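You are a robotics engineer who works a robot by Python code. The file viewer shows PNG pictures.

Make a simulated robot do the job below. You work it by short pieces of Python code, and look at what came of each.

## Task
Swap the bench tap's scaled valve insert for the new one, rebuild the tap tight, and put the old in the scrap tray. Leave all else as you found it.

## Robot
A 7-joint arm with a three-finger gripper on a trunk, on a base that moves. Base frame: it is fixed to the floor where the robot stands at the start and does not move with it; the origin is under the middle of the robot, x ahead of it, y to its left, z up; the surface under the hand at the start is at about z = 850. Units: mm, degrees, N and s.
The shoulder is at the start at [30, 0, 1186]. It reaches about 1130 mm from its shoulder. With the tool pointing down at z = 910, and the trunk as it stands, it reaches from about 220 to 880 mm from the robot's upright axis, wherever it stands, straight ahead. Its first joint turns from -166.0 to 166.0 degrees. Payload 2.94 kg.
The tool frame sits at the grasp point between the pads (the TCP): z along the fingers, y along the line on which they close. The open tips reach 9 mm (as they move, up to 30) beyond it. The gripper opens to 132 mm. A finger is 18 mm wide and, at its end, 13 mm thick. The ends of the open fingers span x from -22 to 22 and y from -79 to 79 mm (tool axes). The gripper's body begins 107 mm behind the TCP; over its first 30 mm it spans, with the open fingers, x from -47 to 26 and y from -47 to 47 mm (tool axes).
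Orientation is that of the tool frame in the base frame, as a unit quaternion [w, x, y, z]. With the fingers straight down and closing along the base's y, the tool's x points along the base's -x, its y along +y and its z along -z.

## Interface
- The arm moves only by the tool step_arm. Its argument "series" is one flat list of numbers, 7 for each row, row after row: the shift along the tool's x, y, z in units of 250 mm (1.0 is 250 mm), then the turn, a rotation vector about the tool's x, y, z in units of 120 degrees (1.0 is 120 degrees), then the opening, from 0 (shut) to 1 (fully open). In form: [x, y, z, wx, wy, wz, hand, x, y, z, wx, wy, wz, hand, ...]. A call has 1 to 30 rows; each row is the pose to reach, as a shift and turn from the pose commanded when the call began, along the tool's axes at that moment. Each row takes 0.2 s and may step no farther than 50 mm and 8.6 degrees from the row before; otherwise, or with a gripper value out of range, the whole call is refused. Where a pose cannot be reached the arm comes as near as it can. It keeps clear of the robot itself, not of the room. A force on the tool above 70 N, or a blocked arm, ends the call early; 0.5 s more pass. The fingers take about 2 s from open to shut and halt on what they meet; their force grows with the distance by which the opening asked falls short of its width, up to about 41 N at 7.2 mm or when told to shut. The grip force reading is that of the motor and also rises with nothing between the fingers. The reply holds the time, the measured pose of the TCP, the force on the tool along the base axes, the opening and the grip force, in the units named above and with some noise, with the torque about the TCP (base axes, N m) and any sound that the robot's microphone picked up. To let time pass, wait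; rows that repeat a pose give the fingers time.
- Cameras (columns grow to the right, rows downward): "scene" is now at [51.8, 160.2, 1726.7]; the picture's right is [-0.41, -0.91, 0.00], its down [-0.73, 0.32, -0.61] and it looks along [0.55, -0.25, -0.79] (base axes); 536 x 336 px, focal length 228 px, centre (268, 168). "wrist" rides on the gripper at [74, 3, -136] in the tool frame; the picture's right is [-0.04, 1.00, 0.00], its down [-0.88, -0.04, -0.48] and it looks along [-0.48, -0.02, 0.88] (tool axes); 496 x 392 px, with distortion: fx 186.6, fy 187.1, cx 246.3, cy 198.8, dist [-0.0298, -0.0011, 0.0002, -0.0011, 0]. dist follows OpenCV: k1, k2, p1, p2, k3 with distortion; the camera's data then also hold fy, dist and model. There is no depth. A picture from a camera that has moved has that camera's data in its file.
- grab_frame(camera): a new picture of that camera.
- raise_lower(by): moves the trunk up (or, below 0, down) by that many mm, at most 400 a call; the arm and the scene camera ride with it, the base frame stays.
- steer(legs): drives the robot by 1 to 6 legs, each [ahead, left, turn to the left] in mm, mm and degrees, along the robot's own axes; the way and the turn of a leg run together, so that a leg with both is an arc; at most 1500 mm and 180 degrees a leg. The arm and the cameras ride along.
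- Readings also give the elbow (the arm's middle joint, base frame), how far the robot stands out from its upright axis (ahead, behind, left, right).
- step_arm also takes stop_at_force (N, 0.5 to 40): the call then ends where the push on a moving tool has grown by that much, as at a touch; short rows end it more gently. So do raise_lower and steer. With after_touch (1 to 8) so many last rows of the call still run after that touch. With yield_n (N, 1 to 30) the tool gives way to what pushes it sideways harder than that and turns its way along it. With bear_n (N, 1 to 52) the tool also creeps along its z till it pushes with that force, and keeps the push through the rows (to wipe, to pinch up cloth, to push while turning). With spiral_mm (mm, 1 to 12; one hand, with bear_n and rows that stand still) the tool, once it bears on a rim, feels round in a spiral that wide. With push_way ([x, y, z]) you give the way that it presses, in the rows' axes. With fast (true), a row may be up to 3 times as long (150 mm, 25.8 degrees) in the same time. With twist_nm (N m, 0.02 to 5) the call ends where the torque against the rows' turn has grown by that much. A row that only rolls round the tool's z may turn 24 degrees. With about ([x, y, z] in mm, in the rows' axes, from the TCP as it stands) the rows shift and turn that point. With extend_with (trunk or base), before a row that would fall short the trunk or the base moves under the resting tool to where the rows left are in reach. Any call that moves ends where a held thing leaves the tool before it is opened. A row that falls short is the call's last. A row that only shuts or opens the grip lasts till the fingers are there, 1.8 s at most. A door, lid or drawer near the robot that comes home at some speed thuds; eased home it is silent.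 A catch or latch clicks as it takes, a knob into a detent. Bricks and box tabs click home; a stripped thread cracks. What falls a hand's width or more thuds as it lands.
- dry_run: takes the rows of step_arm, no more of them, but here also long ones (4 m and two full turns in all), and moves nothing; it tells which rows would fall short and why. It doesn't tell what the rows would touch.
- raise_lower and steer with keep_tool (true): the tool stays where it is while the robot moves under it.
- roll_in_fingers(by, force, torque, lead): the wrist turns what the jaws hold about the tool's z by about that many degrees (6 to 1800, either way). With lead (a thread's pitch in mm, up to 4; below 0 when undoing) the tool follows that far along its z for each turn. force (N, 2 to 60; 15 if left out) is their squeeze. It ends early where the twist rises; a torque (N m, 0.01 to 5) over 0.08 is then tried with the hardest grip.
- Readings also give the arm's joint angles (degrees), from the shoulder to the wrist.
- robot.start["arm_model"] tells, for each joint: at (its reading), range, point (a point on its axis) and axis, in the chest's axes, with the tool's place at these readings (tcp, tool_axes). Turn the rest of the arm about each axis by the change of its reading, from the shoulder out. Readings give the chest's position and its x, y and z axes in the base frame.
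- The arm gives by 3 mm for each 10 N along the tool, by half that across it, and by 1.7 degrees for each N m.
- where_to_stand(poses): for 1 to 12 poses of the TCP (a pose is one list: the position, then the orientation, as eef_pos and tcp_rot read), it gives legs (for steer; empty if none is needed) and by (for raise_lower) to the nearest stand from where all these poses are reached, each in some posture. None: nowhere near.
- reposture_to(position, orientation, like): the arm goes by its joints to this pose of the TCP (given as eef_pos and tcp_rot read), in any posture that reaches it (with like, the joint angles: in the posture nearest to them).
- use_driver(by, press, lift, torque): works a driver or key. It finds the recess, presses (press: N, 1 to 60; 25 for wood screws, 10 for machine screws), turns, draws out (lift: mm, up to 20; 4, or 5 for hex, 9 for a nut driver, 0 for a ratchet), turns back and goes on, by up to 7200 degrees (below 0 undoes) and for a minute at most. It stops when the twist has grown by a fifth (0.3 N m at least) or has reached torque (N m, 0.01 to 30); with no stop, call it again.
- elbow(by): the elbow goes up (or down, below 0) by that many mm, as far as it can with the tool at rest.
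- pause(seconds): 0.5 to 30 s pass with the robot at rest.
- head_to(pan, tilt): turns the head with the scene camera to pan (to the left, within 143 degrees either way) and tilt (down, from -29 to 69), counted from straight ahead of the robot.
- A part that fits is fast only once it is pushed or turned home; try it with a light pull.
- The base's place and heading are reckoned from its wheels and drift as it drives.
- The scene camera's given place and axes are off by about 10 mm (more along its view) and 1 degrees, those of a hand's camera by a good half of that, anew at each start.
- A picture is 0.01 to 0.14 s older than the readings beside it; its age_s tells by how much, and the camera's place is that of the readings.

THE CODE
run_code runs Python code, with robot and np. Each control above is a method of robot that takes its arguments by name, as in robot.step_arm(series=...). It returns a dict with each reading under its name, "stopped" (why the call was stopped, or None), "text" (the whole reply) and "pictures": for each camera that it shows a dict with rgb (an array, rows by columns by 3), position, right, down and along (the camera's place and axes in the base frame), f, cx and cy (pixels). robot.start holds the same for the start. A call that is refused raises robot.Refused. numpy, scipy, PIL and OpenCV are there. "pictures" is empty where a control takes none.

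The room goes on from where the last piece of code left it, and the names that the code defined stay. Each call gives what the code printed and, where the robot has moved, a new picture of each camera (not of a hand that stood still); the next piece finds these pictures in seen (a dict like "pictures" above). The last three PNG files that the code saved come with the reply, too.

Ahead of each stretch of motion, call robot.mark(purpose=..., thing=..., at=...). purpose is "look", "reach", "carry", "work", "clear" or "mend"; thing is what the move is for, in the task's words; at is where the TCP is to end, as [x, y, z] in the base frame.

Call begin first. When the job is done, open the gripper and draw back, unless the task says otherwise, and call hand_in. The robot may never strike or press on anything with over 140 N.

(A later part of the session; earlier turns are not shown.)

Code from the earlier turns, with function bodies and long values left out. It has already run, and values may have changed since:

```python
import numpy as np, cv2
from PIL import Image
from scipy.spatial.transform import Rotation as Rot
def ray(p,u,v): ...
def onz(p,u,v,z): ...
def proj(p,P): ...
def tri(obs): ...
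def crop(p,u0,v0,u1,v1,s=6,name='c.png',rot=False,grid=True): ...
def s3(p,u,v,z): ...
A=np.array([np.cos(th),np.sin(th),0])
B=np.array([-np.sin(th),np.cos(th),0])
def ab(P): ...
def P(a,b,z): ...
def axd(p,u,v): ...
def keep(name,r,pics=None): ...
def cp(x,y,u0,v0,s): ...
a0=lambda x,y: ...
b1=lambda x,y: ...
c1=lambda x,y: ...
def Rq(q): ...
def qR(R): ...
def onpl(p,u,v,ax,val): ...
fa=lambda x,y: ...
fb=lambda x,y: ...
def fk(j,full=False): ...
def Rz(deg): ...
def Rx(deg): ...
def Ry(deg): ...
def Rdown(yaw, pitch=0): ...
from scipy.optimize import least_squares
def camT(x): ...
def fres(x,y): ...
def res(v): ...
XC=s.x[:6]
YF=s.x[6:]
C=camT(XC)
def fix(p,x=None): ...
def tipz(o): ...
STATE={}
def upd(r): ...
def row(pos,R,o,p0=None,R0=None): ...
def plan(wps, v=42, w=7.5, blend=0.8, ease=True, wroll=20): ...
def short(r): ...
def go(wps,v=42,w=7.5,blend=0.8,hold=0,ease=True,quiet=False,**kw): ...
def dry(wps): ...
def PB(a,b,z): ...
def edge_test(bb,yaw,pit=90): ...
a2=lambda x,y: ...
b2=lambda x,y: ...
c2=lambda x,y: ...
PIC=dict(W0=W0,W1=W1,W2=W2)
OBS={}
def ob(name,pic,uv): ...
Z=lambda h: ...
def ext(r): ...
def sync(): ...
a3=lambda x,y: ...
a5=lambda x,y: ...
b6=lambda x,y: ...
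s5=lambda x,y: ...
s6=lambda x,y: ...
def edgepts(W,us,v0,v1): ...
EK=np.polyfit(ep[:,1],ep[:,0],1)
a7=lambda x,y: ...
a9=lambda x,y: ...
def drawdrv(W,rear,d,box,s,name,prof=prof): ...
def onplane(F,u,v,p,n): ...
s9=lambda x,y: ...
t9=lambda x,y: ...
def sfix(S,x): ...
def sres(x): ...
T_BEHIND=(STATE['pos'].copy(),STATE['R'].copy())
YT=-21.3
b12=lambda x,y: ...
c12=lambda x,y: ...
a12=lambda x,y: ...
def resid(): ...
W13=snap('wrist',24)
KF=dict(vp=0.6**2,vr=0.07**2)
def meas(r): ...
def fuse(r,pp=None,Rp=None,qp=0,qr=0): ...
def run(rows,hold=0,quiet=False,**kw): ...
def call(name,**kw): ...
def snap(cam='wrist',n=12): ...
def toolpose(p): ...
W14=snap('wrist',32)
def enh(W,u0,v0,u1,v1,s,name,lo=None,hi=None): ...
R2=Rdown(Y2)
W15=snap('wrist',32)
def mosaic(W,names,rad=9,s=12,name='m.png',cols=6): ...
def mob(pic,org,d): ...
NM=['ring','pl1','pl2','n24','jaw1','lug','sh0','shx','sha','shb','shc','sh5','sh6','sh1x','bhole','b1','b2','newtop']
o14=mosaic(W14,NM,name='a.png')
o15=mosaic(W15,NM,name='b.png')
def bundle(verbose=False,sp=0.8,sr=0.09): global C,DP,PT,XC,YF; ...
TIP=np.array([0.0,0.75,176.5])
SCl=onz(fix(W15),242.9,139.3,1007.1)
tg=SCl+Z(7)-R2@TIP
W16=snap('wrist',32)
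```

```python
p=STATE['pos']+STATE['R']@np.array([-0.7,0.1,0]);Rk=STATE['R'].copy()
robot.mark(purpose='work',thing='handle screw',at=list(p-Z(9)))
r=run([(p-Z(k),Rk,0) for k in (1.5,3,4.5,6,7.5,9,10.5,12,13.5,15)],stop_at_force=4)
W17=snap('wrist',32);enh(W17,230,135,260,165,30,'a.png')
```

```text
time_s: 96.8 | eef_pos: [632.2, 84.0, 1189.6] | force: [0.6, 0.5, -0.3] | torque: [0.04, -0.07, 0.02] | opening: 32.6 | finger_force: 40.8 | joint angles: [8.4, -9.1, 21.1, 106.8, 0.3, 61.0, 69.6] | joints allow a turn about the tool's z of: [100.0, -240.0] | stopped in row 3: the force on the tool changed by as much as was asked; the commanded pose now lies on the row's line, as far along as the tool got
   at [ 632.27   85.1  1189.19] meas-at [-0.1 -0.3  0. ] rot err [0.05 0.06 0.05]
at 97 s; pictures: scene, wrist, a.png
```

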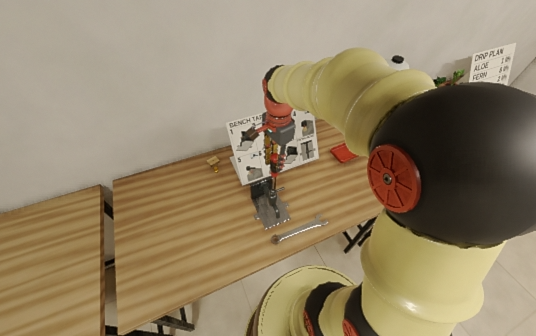

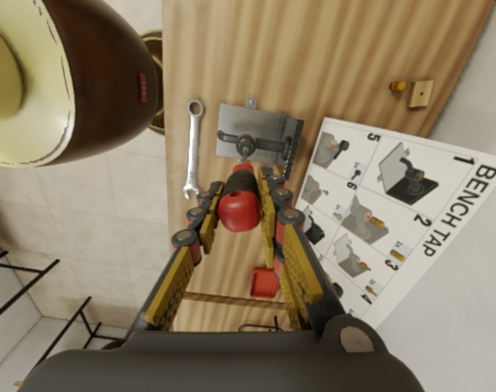

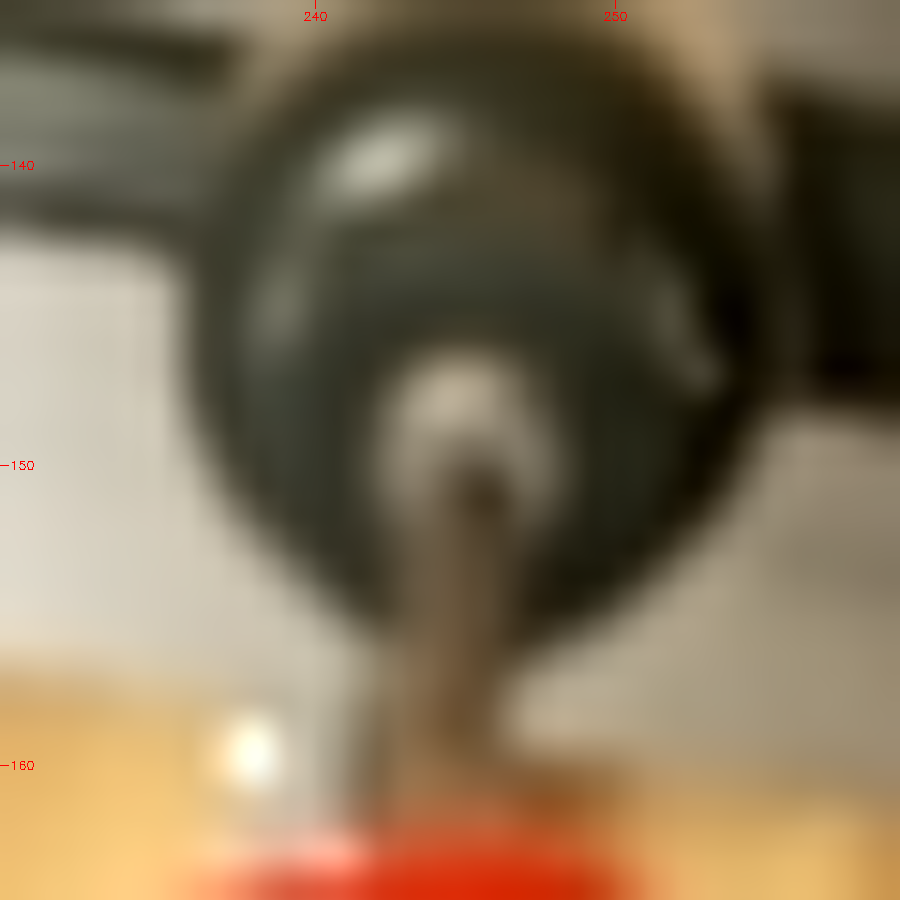

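```python
def raw(rows,**kw):
    ser=[]
    for a in rows: ser+= [a[0]/250,a[1]/250,a[2]/250,a[3]/120,a[4]/120,a[5]/120,a[6]/132]
    r=robot.step_arm(series=[float(x) for x in ser],**kw);short(r);STATE['cmd_open']=rows[-1][6];fuse(r)
    R=STATE['R'];print('   at',STATE['pos'].round(1),'yaw',round(np.degrees(np.arctan2(-R[1,0],-R[0,0])),1),'lean',np.degrees(R[:2,2]).round(2));return r
r=raw([[0,0,0,0,0,0,0]]*4,bear_n=8)
r=raw([[0,0,0,0,0,-10*k,0] for k in range(1,12)],bear_n=8,twist_nm=0.15)
W18=snap('wrist',32);enh(W18,230,135,260,165,30,'a.png')
```

```text
time_s: 97.7 | eef_pos: [632.4, 83.5, 1189.3] | force: [-0.4, 0.2, 6.9] | mean force: [-0.13, 0.67, 6.66] | torque: [0.19, 0.05, -0.02] | opening: 32.6 | finger_force: 41.0 | joint angles: [8.5, -8.9, 21.2, 106.6, 0.5, 61.0, 69.3] | joints allow a turn about the tool's z of: [100.0, -240.0]
   at [ 632.3   83.7 1188.8] yaw -100.2 lean [0.1  0.31]
time_s: 100.4 | eef_pos: [633.4, 84.0, 1186.9] | force: [1.1, -0.4, 7.6] | torque: [0.2, -0.21, 0.01] | opening: 32.6 | finger_force: 41.1 | joint angles: [8.5, -9.3, 21.6, 106.7, 0.6, 60.3, -40.7] | joints allow a turn about the tool's z of: [210.0, -130.0]
   at [ 633.2   85.  1187.4] yaw 9.9 lean [0.69 0.17]
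at 100 s; pictures: scene, wrist, a.png
```

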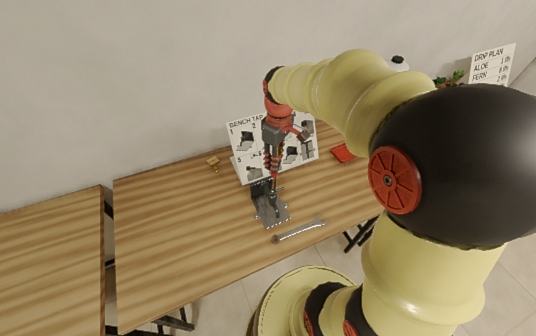

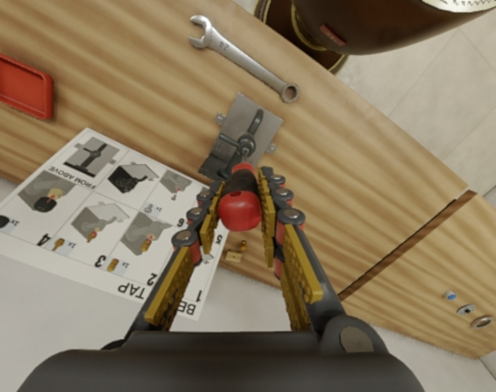

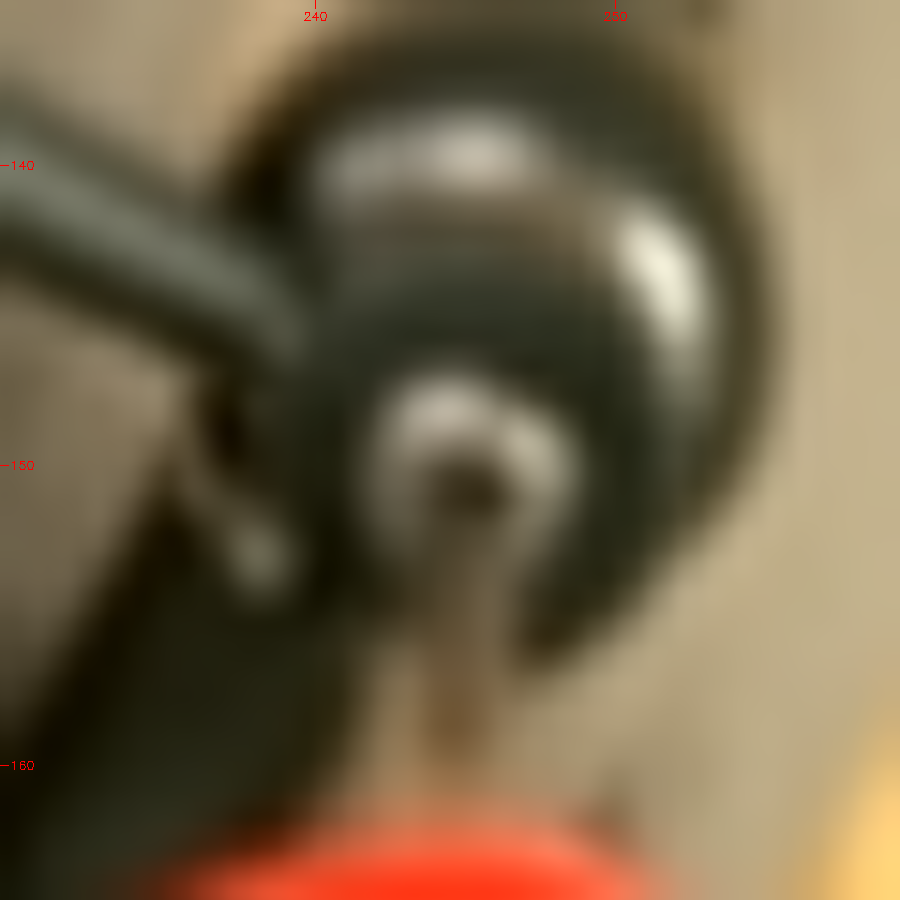

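```python
PIC['W18']=W18
r=raw([[0,0,0,0,0,-10*k,0] for k in range(1,8)]+[[0,0,0,0,0,-70,0]]*3,bear_n=8)
W19=snap('wrist',24);enh(W19,230,135,260,165,30,'a.png')
```

```text
time_s: 102.7 | eef_pos: [633.1, 84.9, 1188.1] | force: [2.1, 0.1, 6.2] | mean force: [0.97, 0.93, 7.32] | torque: [0.1, -0.23, 0.01] | opening: 32.6 | finger_force: 41.0 | joint angles: [8.6, -9.3, 21.7, 106.5, 0.8, 60.6, -110.7] | joints allow a turn about the tool's z of: [280.0, -60.0]
   at [ 633.2   84.6 1187.9] yaw 79.7 lean [0.73 0.3 ]
at 103 s; pictures: scene, wrist, a.png
```

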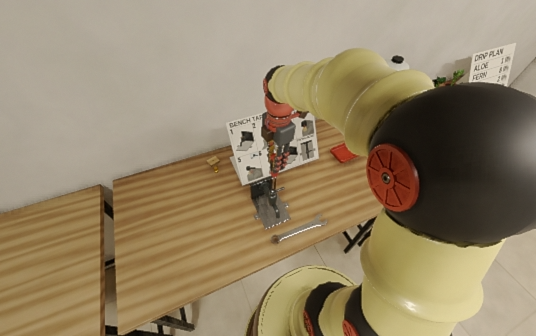

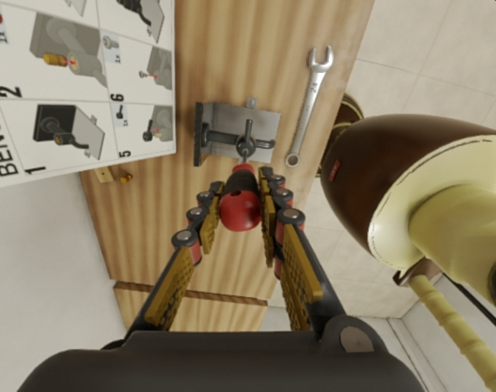

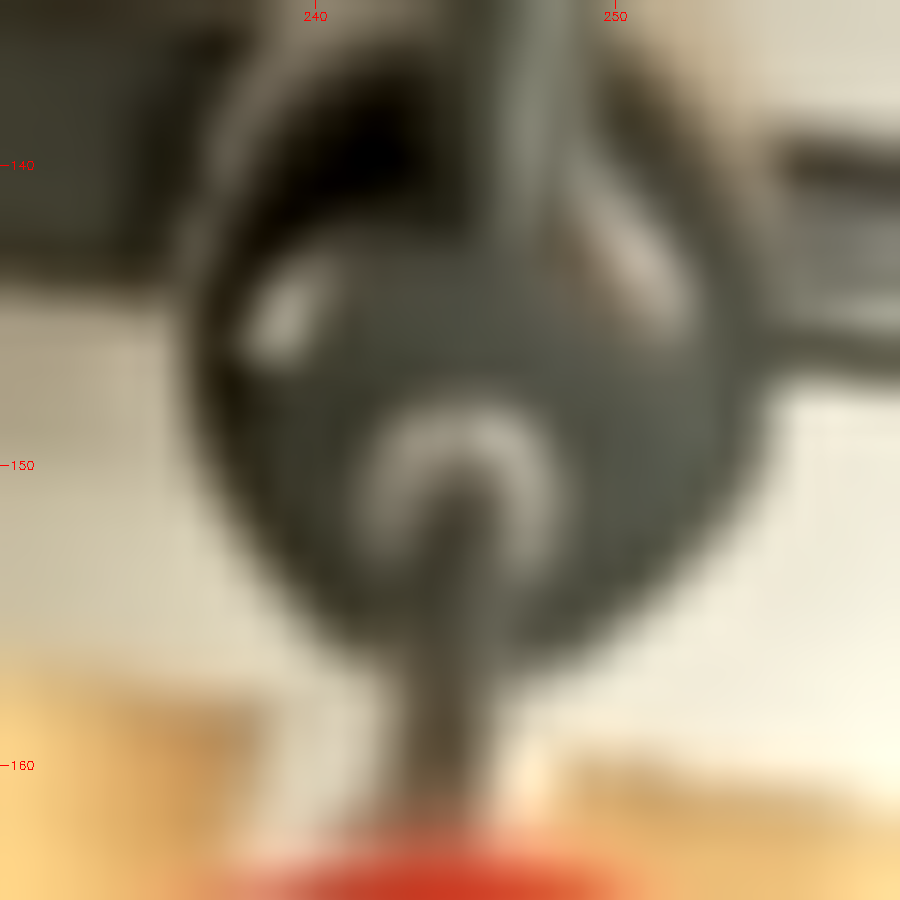

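```python
from scipy.ndimage import gaussian_filter, map_coordinates
def gmask():
    m=np.ones((392,496),np.uint8);cv2.fillPoly(m,[np.array([[190,160],[300,150],[335,205],[385,320],[496,360],[496,392],[0,392],[0,360],[105,320],[160,225]])],0);return m
GM=gmask()
def band(W):
    g=np.log(W['f32'].mean(2)+8);return gaussian_filter(g,0.8)-gaussian_filter(g,4)
def tablepts(F,step=2,z=851):
    vv,uu=np.mgrid[6:386:step,6:490:step];uv=np.c_[uu.ravel(),vv.ravel()].astype(float);uv=uv[GM[vv.ravel(),uu.ravel()]>0]
    K=np.array([[F['f'],0,F['cx']],[0,F['fy'],F['cy']],[0,0,1]]);xy=cv2.undistortPoints(uv[:,None],K,np.array(F['dist']))[:,0]
    d=F['along']+xy[:,:1]*F['right']+xy[:,1:]*F['down'];o=F['position'];ok=d[:,2]<-0.3;uv,d=uv[ok],d[ok]
    X=o+d*((z-o[2])/d[:,2])[:,None];a,b=X@A,X@B
    ok=(a>EK[1]+EK[0]*b+8)&(a<960)&(b>-300)&(b<860)
    for zz in np.arange(860,1140,10):
        Y=o+d*((zz-o[2])/d[:,2])[:,None];ya,yb=Y@A,Y@B
        ok&=~((abs(ya-(733+(zz-850)*.55))<25)&(yb>-35)&(yb<440))
        if zz<1020: ok&=~(np.hypot(ya-553,yb-327)<32)&~((abs(yb-327)<22)&(ya>480)&(ya<660)&(zz<950))&~((abs(ya-648)<18)&(abs(yb-327)<70)&(zz<965))&~((abs(ya-553)<15)&(abs(yb-295)<35)&(zz>980))
    return uv[ok],X[ok]
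def relpose(Wa,Wb,init=None):
    Fa=fix(Wa);uv,X=tablepts(Fa);Ia=map_coordinates(band(Wa),uv[:,::-1].T,order=1);Bb=band(Wb);p0,R0=toolpose(Wb) if init is None else init
    def pose(x): return p0+x[:3],Rot.from_rotvec(np.radians(x[3:6])).as_matrix()@R0
    q=proj(C,(X-p0)@R0);ok=(q[:,0]>8)&(q[:,0]<487)&(q[:,1]>8)&(q[:,1]<383);ok[ok]&=GM[q[ok,1].astype(int),q[ok,0].astype(int)]>0;X,Ia=X[ok],Ia[ok]
    def f(x):
        p,R=pose(x);q=proj(C,(X-p)@R);return map_coordinates(Bb,q[:,::-1].T,order=1,mode='nearest')-Ia
    s=least_squares(f,np.zeros(6),loss='cauchy',f_scale=0.015,diff_step=None,x_scale=[1,1,1,.1,.1,.1],jac=lambda x:np.stack([(f(x+h)-f(x-h))/(2*h.sum()) for h in np.diag([.3,.3,.3,.04,.04,.04])],1))
    return pose(s.x)+(len(X),s.fun.std())
d=STATE['R'].T@np.array([0.5,0.9,0])
r=raw([[d[0],d[1],0,0,0,-5,0]]+[[d[0],d[1],0,0,0,-5-20*k,0] for k in (1,2)],bear_n=8)
WS=[snap('wrist',8)]
def stroke(sgn=-1,ang=270,press=8,**kw):
    n=int(np.ceil(ang/23))
    raw([[0,0,-4,0,0,0,0],[0,0,-7.5,0,0,0,0]]+[[0,0,-7.5,0,0,-sgn*ang*k/n,0] for k in range(1,n+1)]+[[0,0,-4.5,0,0,-sgn*ang,0],[0,0,-2,0,0,-sgn*ang,0]])
    return raw([[0,0,0,0,0,0,0]]+[[0,0,0,0,0,sgn*ang*k/n,0] for k in range(1,n+1)],bear_n=press,**kw)
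r=stroke();WS.append(snap('wrist',8));x=relpose(WS[0],WS[-1],toolpose(WS[0]));print(x[0]-toolpose(WS[0])[0],x[2:])
enh(WS[-1],230,135,260,165,30,'a.png')
```

```text
time_s: 103.8 | eef_pos: [633.8, 85.3, 1188.4] | force: [0.5, 0.8, 6.4] | torque: [0.14, -0.19, 0.0] | opening: 32.6 | finger_force: 41.4 | joint angles: [8.3, -9.2, 21.8, 106.3, 0.5, 60.8, -155.4] | joints allow a turn about the tool's z of: [320.0, -10.0]
   at [ 634.2   85.4 1187.8] yaw 124.8 lean [0.45 0.32]
time_s: 107.4 | eef_pos: [633.4, 84.9, 1189.1] | force: [1.1, 1.2, 2.0] | torque: [0.23, -0.26, 0.0] | opening: 32.6 | finger_force: 40.4 | joint angles: [8.3, -9.6, 22.2, 106.1, 0.5, 61.1, 114.4] | joints allow a turn about the tool's z of: [50.0, -280.0]
   at [ 633.5   85.3 1188.7] yaw -145.1 lean [0.2  0.36]
time_s: 111.2 | eef_pos: [633.8, 85.6, 1188.8] | force: [2.1, 0.0, 8.1] | torque: [0.11, -0.21, 0.0] | opening: 32.6 | finger_force: 41.1 | joint angles: [8.4, -10.0, 22.9, 105.9, 0.7, 60.8, -155.6] | joints allow a turn about the tool's z of: [320.0, -10.0]
   at [ 633.8   86.  1188.9] yaw 124.8 lean [0.65 0.35]
[-0.86  0.34  0.84] (13870, np.float64(0.0042332770819278045))
at 111 s; pictures: scene, wrist, a.png
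```

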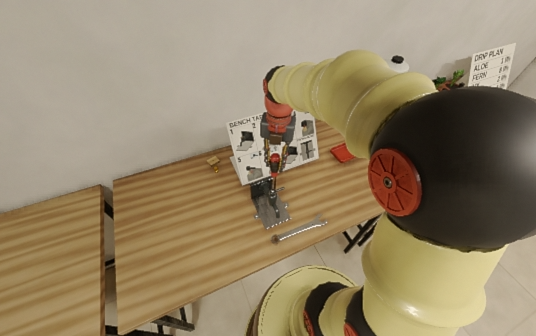

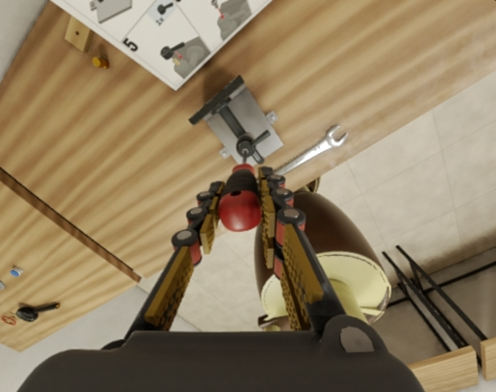

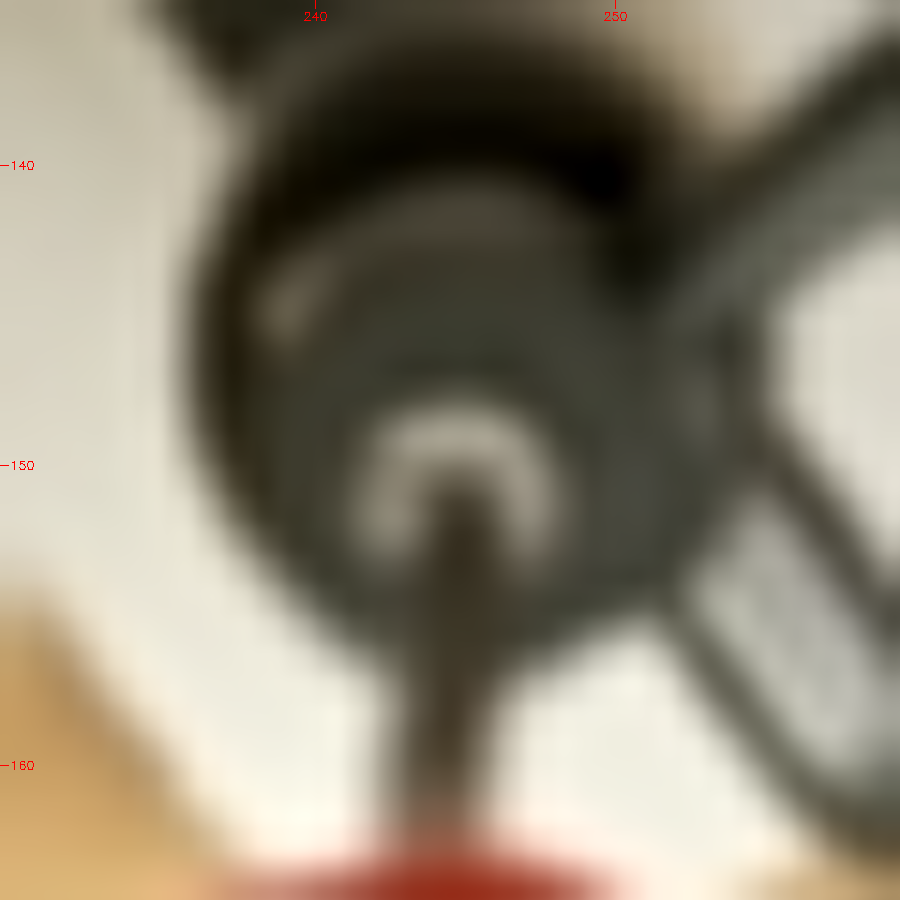

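```python
def stroke(sgn=-1,ang=270,press=8,shift=(0,0),**kw):
    n=int(np.ceil(ang/23));d=STATE['R'].T@np.array([shift[0],shift[1],0]);x,y=d[:2]
    raw([[0,0,-4,0,0,0,0],[x,y,-7.5,0,0,0,0]]+[[x,y,-7.5,0,0,-sgn*ang*k/n,0] for k in range(1,n+1)]+[[x,y,-4.5,0,0,-sgn*ang,0],[x,y,-2,0,0,-sgn*ang,0]])
    return raw([[0,0,0,0,0,0,0]]+[[0,0,0,0,0,sgn*ang*k/n,0] for k in range(1,n+1)],bear_n=press,**kw)
zs=[0.84]
for i in range(3):
    r=stroke(shift=(1.3,0.9) if i==0 else (0,0));WS.append(snap('wrist',8));x=relpose(WS[0],WS[-1],toolpose(WS[0]));dz=x[0]-toolpose(WS[0])[0];zs.append(dz[2]);print('RISE',dz)
    if r['stopped'] or zs[-1]-zs[-2]<0.35 or np.hypot(*r['torque'][:2])>0.5: break
enh(WS[-1],230,135,260,165,30,'a.png')
```

```text
time_s: 114.6 | eef_pos: [634.9, 87.0, 1188.3] | force: [0.5, 0.6, 5.0] | torque: [0.06, 0.06, 0.02] | opening: 32.6 | finger_force: 41.3 | joint angles: [7.9, -9.9, 23.0, 105.5, 0.1, 61.4, 114.9] | joints allow a turn about the tool's z of: [50.0, -280.0]
   at [ 634.5   87.3 1188.3] yaw -144.8 lean [-0.15  0.1 ]
time_s: 118.3 | eef_pos: [633.0, 85.0, 1189.7] | force: [-0.3, -0.3, 8.3] | torque: [0.01, -0.01, -0.01] | opening: 32.6 | finger_force: 41.1 | joint angles: [8.2, -10.4, 23.4, 105.4, 0.5, 61.1, -155.4] | joints allow a turn about the tool's z of: [320.0, -10.0]
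   at [ 633.3   86.  1189.4] yaw 124.9 lean [0.51 0.18]
RISE [0.04 0.98 1.48]
time_s: 121.9 | eef_pos: [632.9, 85.2, 1189.7] | force: [0.2, -0.4, 3.2] | torque: [0.06, -0.05, 0.01] | opening: 32.6 | finger_force: 41.3 | joint angles: [8.1, -10.3, 23.5, 105.2, 0.4, 61.5, 114.4] | joints allow a turn about the tool's z of: [50.0, -280.0]
   at [ 633.4   86.2 1189. ] yaw -144.8 lean [0.02 0.31]
time_s: 125.5 | eef_pos: [633.1, 86.9, 1190.4] | force: [0.9, -1.1, 7.5] | torque: [-0.02, -0.15, -0.01] | opening: 32.6 | finger_force: 40.5 | joint angles: [8.1, -10.9, 23.9, 105.3, 0.4, 60.9, -155.0] | joints allow a turn about the tool's z of: [320.0, -10.0]
   at [ 633.4   87.5 1191. ] yaw 124.6 lean [0.74 0.01]
RISE [-0.87  1.51  2.22]
time_s: 129.1 | eef_pos: [633.4, 86.9, 1190.4] | force: [-0.4, -0.4, 4.2] | torque: [-0.08, -0.04, -0.03] | opening: 32.6 | finger_force: 40.9 | joint angles: [8.0, -10.7, 23.8, 105.1, 0.3, 61.5, 114.8] | joints allow a turn about the tool's z of: [50.0, -280.0]
   at [ 633.3   86.7 1190.4] yaw -145.0 lean [0.09 0.2 ]
time_s: 132.8 | eef_pos: [632.5, 86.0, 1190.8] | force: [1.3, 0.3, 6.7] | torque: [-0.07, -0.16, 0.01] | opening: 32.6 | finger_force: 40.7 | joint angles: [8.1, -11.3, 24.1, 105.3, 0.4, 60.9, -155.1] | joints allow a turn about the tool's z of: [320.0, -10.0]
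   at [ 633.    87.2 1190.9] yaw 124.7 lean [ 0.89 -0.22]
RISE [-1.39  1.93  2.95]
at 133 s; pictures: scene, wrist, a.png
```

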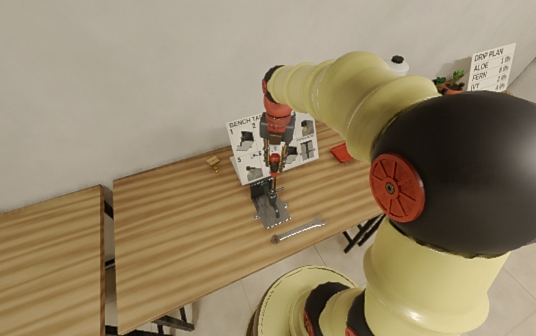

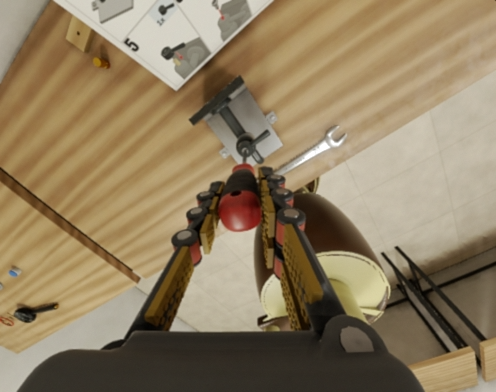

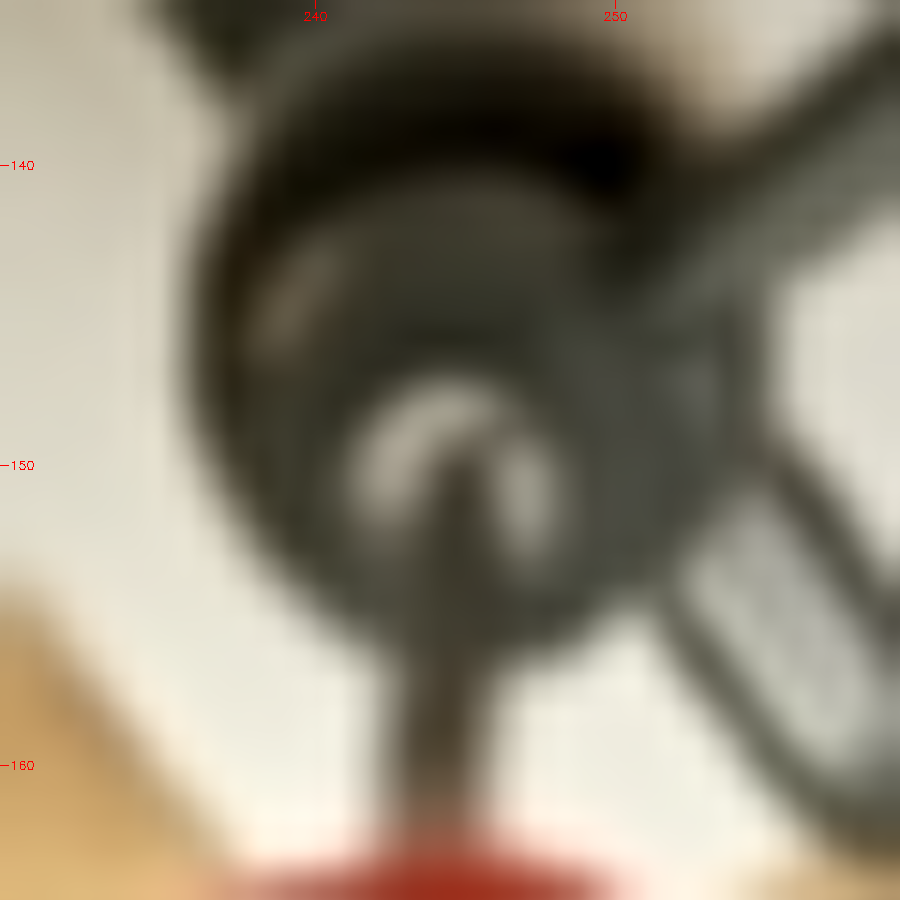

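```python
pB,RB=T_BEHIND
STATE['R']=Rdown(124.8)
robot.mark(purpose='carry',thing='screwdriver',at=list(pB))
p=STATE['pos'].copy()
wps=[(p+Z(14),Rdown(124.8),0,8),(p+Z(42),Rdown(100)),(PB(510,260,1235),Rdown(35,8)),(PB(420,110,1170),Rdown(0,45)),(pB+Z(110),Rdown(5,80)),(pB+Z(30),RB),(pB+Z(7),RB,0,12)]
rows=plan(wps,w=8)
for p_,R,o in rows: 
    t=p_+R[:,2]*180;cam=p_+R@np.array([95,0,-136]);print(ab(t).round(0),ab(cam).round(0),end=' ; ')
print(len(rows))
dry([(a,b,0) for a,b,c in rows[::2]+rows[-1:]])
```

```text
[ 549.  328. 1013.] [ 629.  277. 1329.] ; [ 549.  328. 1021.] [ 629.  277. 1337.] ; [ 549.  328. 1029.] [ 625.  272. 1345.] ; [ 549.  328. 1038.] [ 617.  262. 1354.] ; [ 549.  328. 1047.] [ 607.  253. 1363.] ; [ 547.  325. 1052.] [ 594.  241. 1368.] ; [ 543.  321. 1053.] [ 578.  225. 1367.] ; [ 539.  316. 1054.] [ 560.  211. 1366.] ; [ 535.  310. 1054.] [ 542.  198. 1364.] ; [ 532.  305. 1055.] [ 523.  187. 1363.] ; [ 529.  299. 1055.] [ 503.  178. 1361.] ; [ 527.  293. 1056.] [ 484.  171. 1359.] ; [ 525.  287. 1056.] [ 465.  167. 1358.] ; [ 524.  278. 1054.] [ 443.  157. 1350.] ; [ 526.  265. 1049.] [ 412.  135. 1330.] ; [ 529.  249. 1044.] [ 381.  113. 1306.] ; [ 531.  231. 1042.] [ 351.   93. 1281.] ; [ 534.  212. 1040.] [ 324.   77. 1257.] ; [ 536.  189. 1041.] [ 298.   61. 1231.] ; [ 537.  166. 1040.] [ 275.   46. 1202.] ; [ 535.  145. 1028.] [ 259.   24. 1161.] ; [ 532.  127. 1011.] [ 246.   -4. 1113.] ; [526. 108. 994.] [ 235.  -30. 1065.] ; [520.  88. 979.] [ 226.  -56. 1018.] ; [512.  68. 964.] [218. -81. 970.] ; [503.  49. 949.] [ 212. -104.  923.] ; [498.  42. 925.] [ 212. -115.  874.] ; [497.  45. 896.] [ 217. -115.  827.] ; [497.  46. 877.] [ 220. -115.  801.] ; [497.  46. 866.] [ 220. -115.  790.] ; [497.  46. 862.] [ 220. -115.  786.] ; 31
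every row is in reach
at 133 s; pictures: scene, wrist
```

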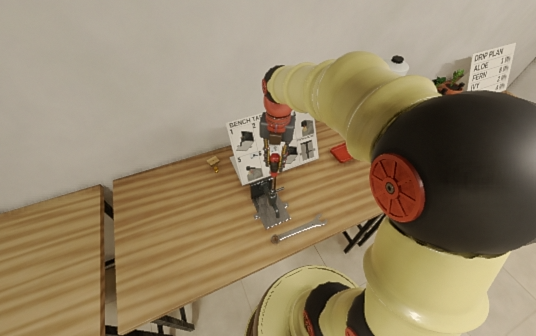

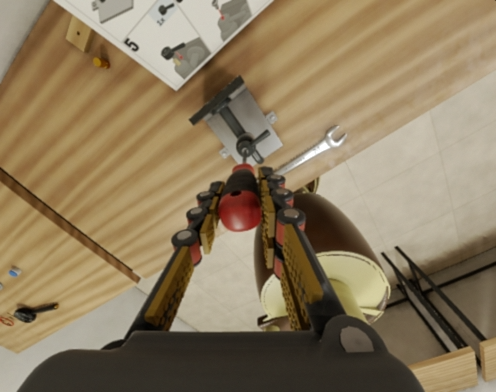

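```python
STATE['R']=Rot.from_rotvec(np.radians([0,-0.35,0])).as_matrix()@Rdown(124.8);STATE['pos']=p-Z(2.2);KF.update(vp=1.5**2,vr=0.3**2)
wps=wps[:-2]+[(pB+Z(28),RB)]
r=go(wps,w=8,hold=1)
W20=snap();crop(W20,150,100,330,270,6,'a.png')
```

```text
time_s: 141.2 | eef_pos: [295.5, -173.7, 894.5] | force: [0.6, -1.1, 0.6] | torque: [0.0, 0.12, 0.06] | opening: 32.6 | finger_force: 40.8 | joint angles: [91.6, 46.6, 45.8, 69.1, 59.3, 95.6, -164.0] | joints allow a turn about the tool's z of: [340.0, -10.0]
   at [ 295.79 -173.34  894.14] meas-at [-0.  0.  0.] rot err [0.14 0.43 0.32]
at 141 s; pictures: scene, wrist, a.png
```

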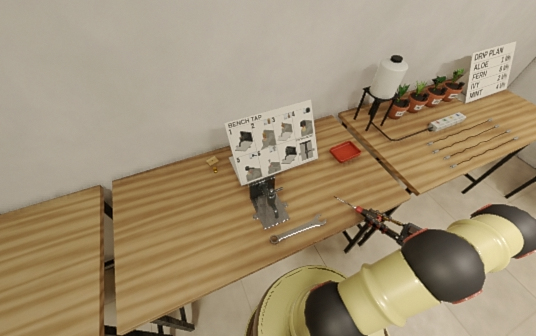

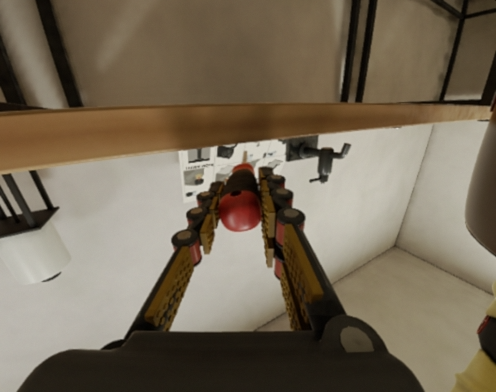

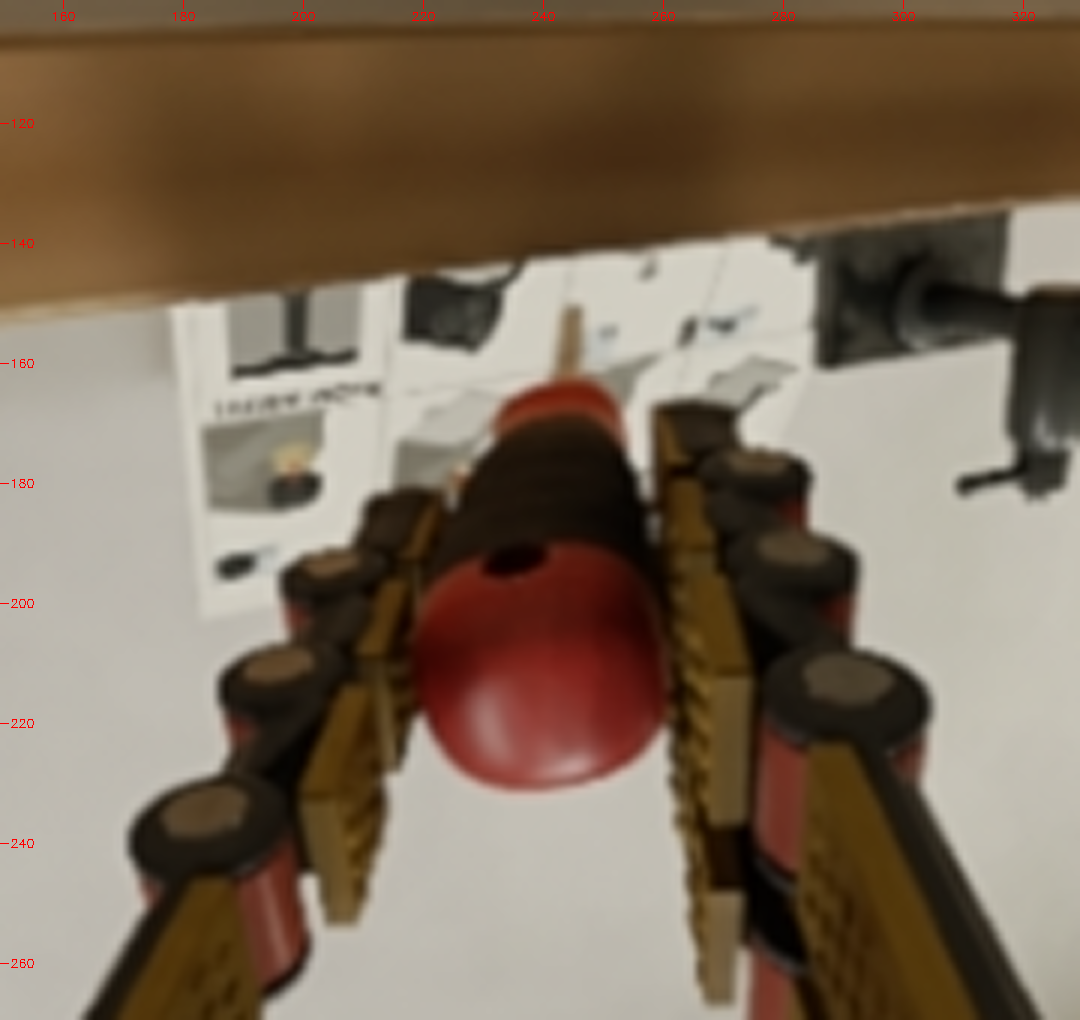

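```python
r=go([(pB+Z(6),RB)],v=10,blend=0.5)
r=go([(pB-Z(4),RB)],v=2,ease=False,blend=0,stop_at_force=2)
print(STATE['pos']-pB)
W21=snap();crop(W21,150,100,330,270,6,'a.png')
```

```text
time_s: 142.4 | eef_pos: [298.5, -175.5, 868.5] | force: [-0.1, -0.7, -0.6] | torque: [0.0, 0.02, 0.01] | opening: 32.6 | finger_force: 41.1 | joint angles: [91.3, 50.5, 45.6, 66.3, 59.7, 95.8, -165.0] | joints allow a turn about the tool's z of: [340.0, -10.0]
   at [ 298.03 -174.77  869.66] meas-at [ 0.6 -0.5 -1.8] rot err [ 0.04 -0.12 -0.  ]
time_s: 143.6 | eef_pos: [297.7, -175.3, 867.1] | force: [-1.5, -0.2, -0.9] | torque: [0.01, 0.07, -0.03] | opening: 32.6 | finger_force: 40.9 | joint angles: [91.4, 50.8, 45.7, 66.1, 59.6, 95.7, -165.1] | joints allow a turn about the tool's z of: [340.0, -10.0] | stopped in row 4: the force on the tool changed by as much as was asked; the commanded pose now lies on the row's line, as far along as the tool got
   at [ 297.88 -174.57  866.94] meas-at [ 0.2  0.  -0. ] rot err [ 0.04 -0.09  0.02]
[ 0.58 -0.35  1.17]
at 144 s; pictures: scene, wrist, a.png
```

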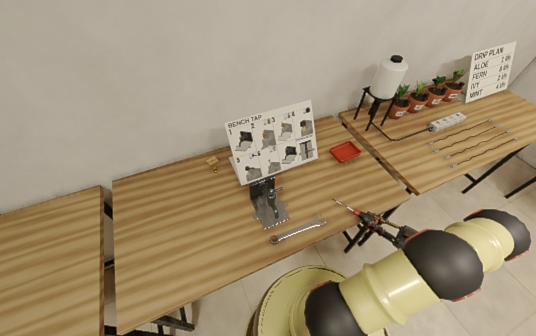

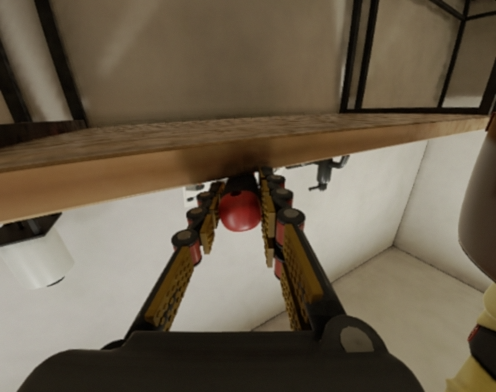

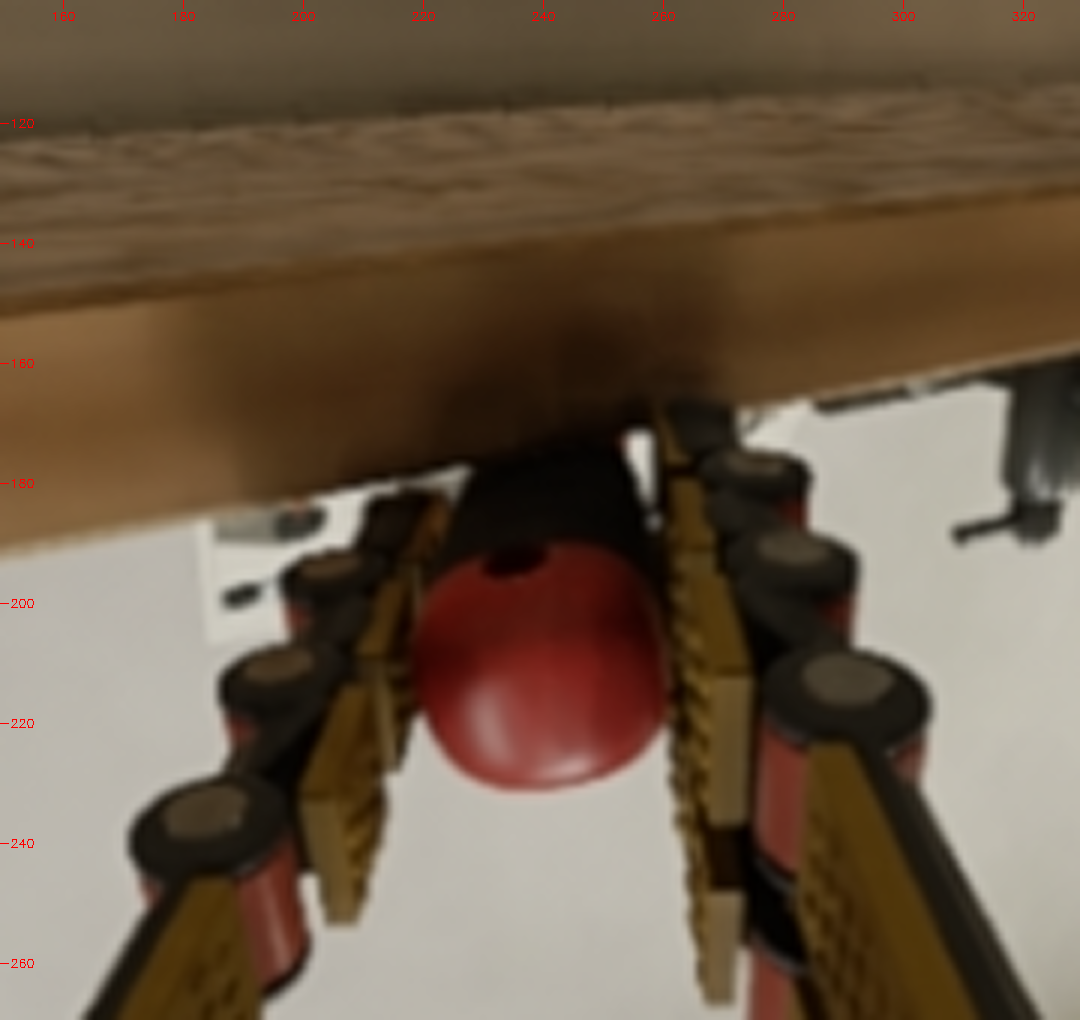

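```python
pB2,RB2=STATE['pos'].copy(),STATE['R'].copy();T_BEHIND2=(pB2,RB2)
robot.mark(purpose='clear',thing='screwdriver',at=list(pB2-70*RB2[:,2]))
r=run([(pB2,RB2,46)],hold=1)
W22=snap();crop(W22,150,100,330,270,6,'a.png')
```

```text
time_s: 144.5 | eef_pos: [297.2, -175.8, 867.5] | force: [-1.9, 0.0, 0.7] | mean force: [-0.07, -0.01, -0.32] | torque: [-0.02, 0.01, -0.02] | opening: 46.5 | finger_force: 0.2 | joint angles: [91.4, 50.8, 45.6, 66.0, 59.6, 95.7, -165.0] | joints allow a turn about the tool's z of: [340.0, -10.0]
   at [ 297.79 -174.71  867.05] meas-at [-0.2 -0.3  0.3] rot err [ 0.   -0.03  0.03]
at 145 s; pictures: scene, wrist, a.png
```

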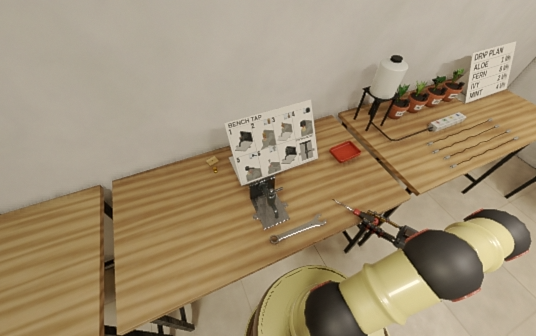

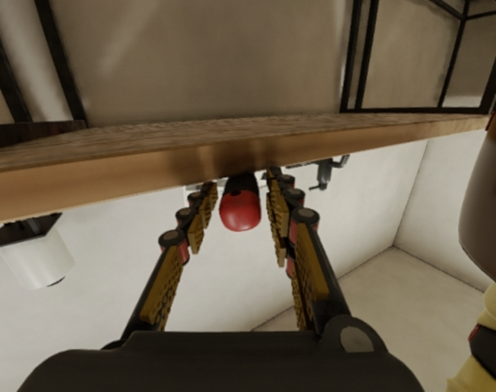

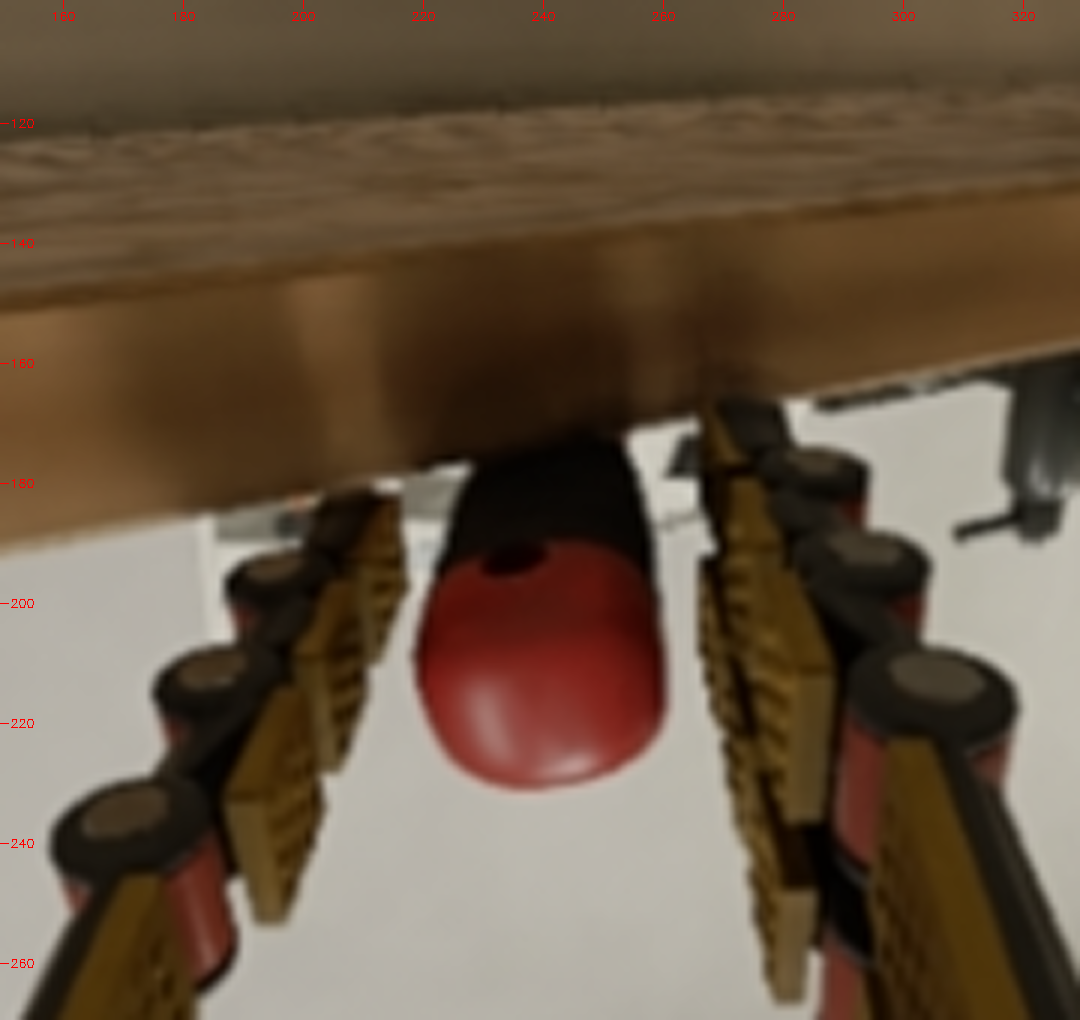

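```python
AX=np.array([635.0,85.5,0])
robot.mark(purpose='reach',thing='handle screw',at=list(AX+Z(1035)))
wps=[(pB2+Z(30)-10*RB2[:,2],RB2,46,15),(pB2+Z(120),Rdown(5,72),46),(PB(440,130,1090),Rdown(-10,32),36),(AX+Z(1085),Rdown(YT,3),28),(AX+Z(1066),Rdown(YT),28,20)]
r=go(wps,w=8,hold=1)
W23=snap('wrist',16);PIC['W23']=W23;crop(W23,195,130,290,235,10,'a.png');print(proj(fix(W23),AX+Z(1011)))
```

```text
time_s: 149.8 | eef_pos: [632.1, 89.8, 1065.7] | force: [-0.2, 0.1, 0.0] | torque: [0.02, 0.0, -0.02] | opening: 28.3 | finger_force: 0.1 | joint angles: [7.5, 0.7, 19.8, 116.7, -0.3, 42.6, -8.5] | joints allow a turn about the tool's z of: [180.0, -160.0]
   at [ 632.51   89.63 1065.47] meas-at [-0.1  0.1 -0. ] rot err [ 0.37 -0.03 -0.4 ]
[240.18 181.55]
at 150 s; pictures: scene, wrist, a.png
```

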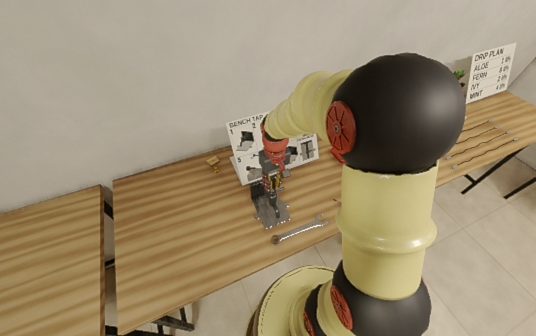

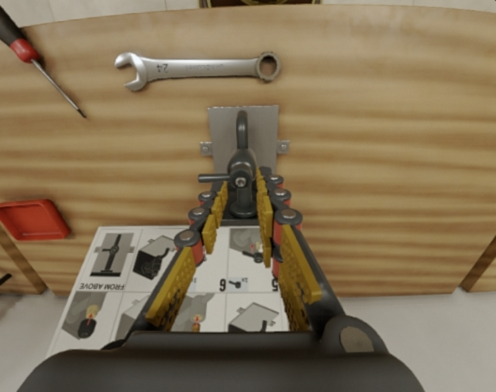

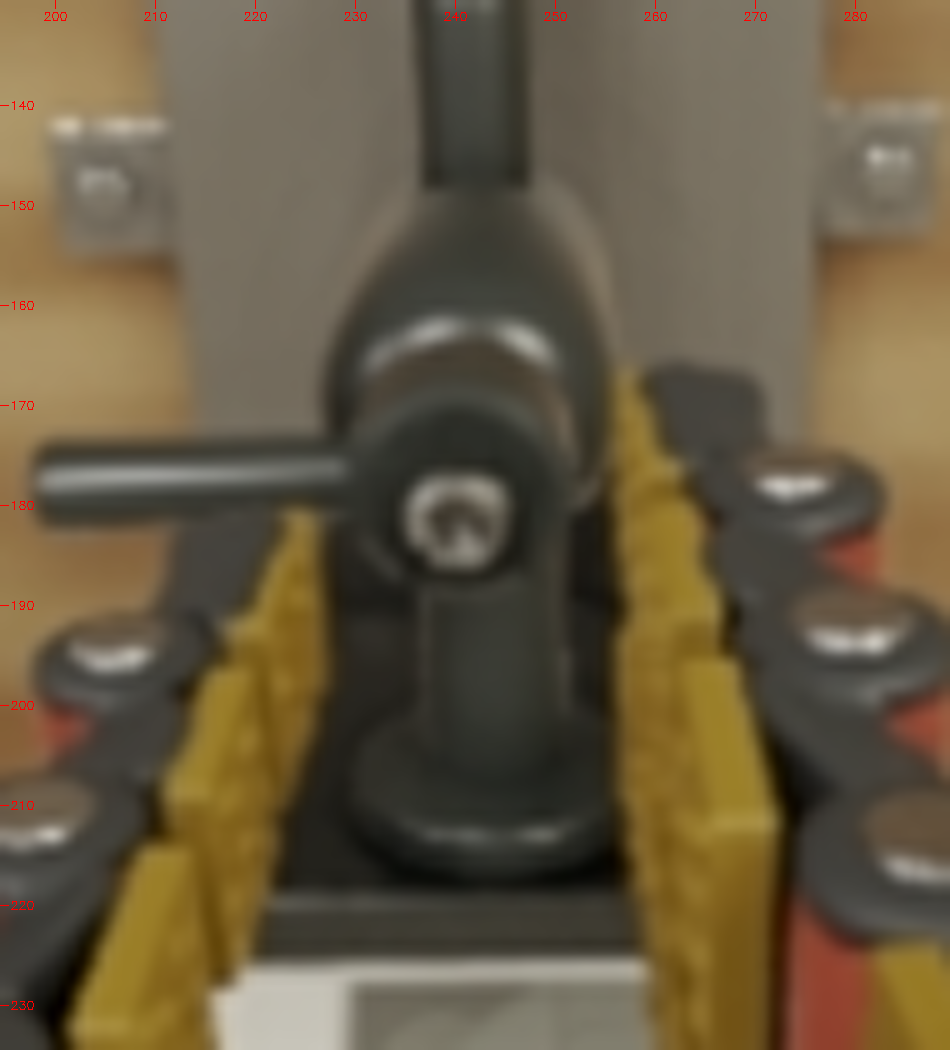

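```python
F23=fix(W23);AX=onz(F23,240.4,181.7,1011.3);AX[2]=0;print(AX)
RT=Rdown(YT)
r=go([(AX+Z(1048),RT,22),(AX+Z(1034.5),RT,21,6)],v=12,hold=1)
W24=snap('wrist',16);x=relpose(W23,W24);print('vis',x[0],np.degrees(Rot.from_matrix(RT.T@x[1]).as_rotvec()),x[2:])
crop(W24,205,155,280,225,13,'a.png');print(proj(C,[0,0,1034.5-1011.3]))
```

```text
[635.13  85.71   0.  ]
time_s: 151.2 | eef_pos: [635.7, 84.1, 1036.4] | force: [0.0, -0.8, 5.0] | torque: [0.01, 0.01, -0.01] | opening: 21.5 | finger_force: 0.1 | joint angles: [8.0, 3.2, 21.6, 116.1, 0.3, 38.8, -8.9] | joints allow a turn about the tool's z of: [180.0, -160.0]
   at [ 635.03   84.81 1035.89] meas-at [0. 0. 0.] rot err [ 0.04 -0.2   0.04]
vis [ 635.76   85.17 1035.79] [-0.01 -0.16  0.13] (21437, np.float64(0.012411852188698242))
[241.44 190.86]
at 151 s; pictures: scene, wrist, a.png
```

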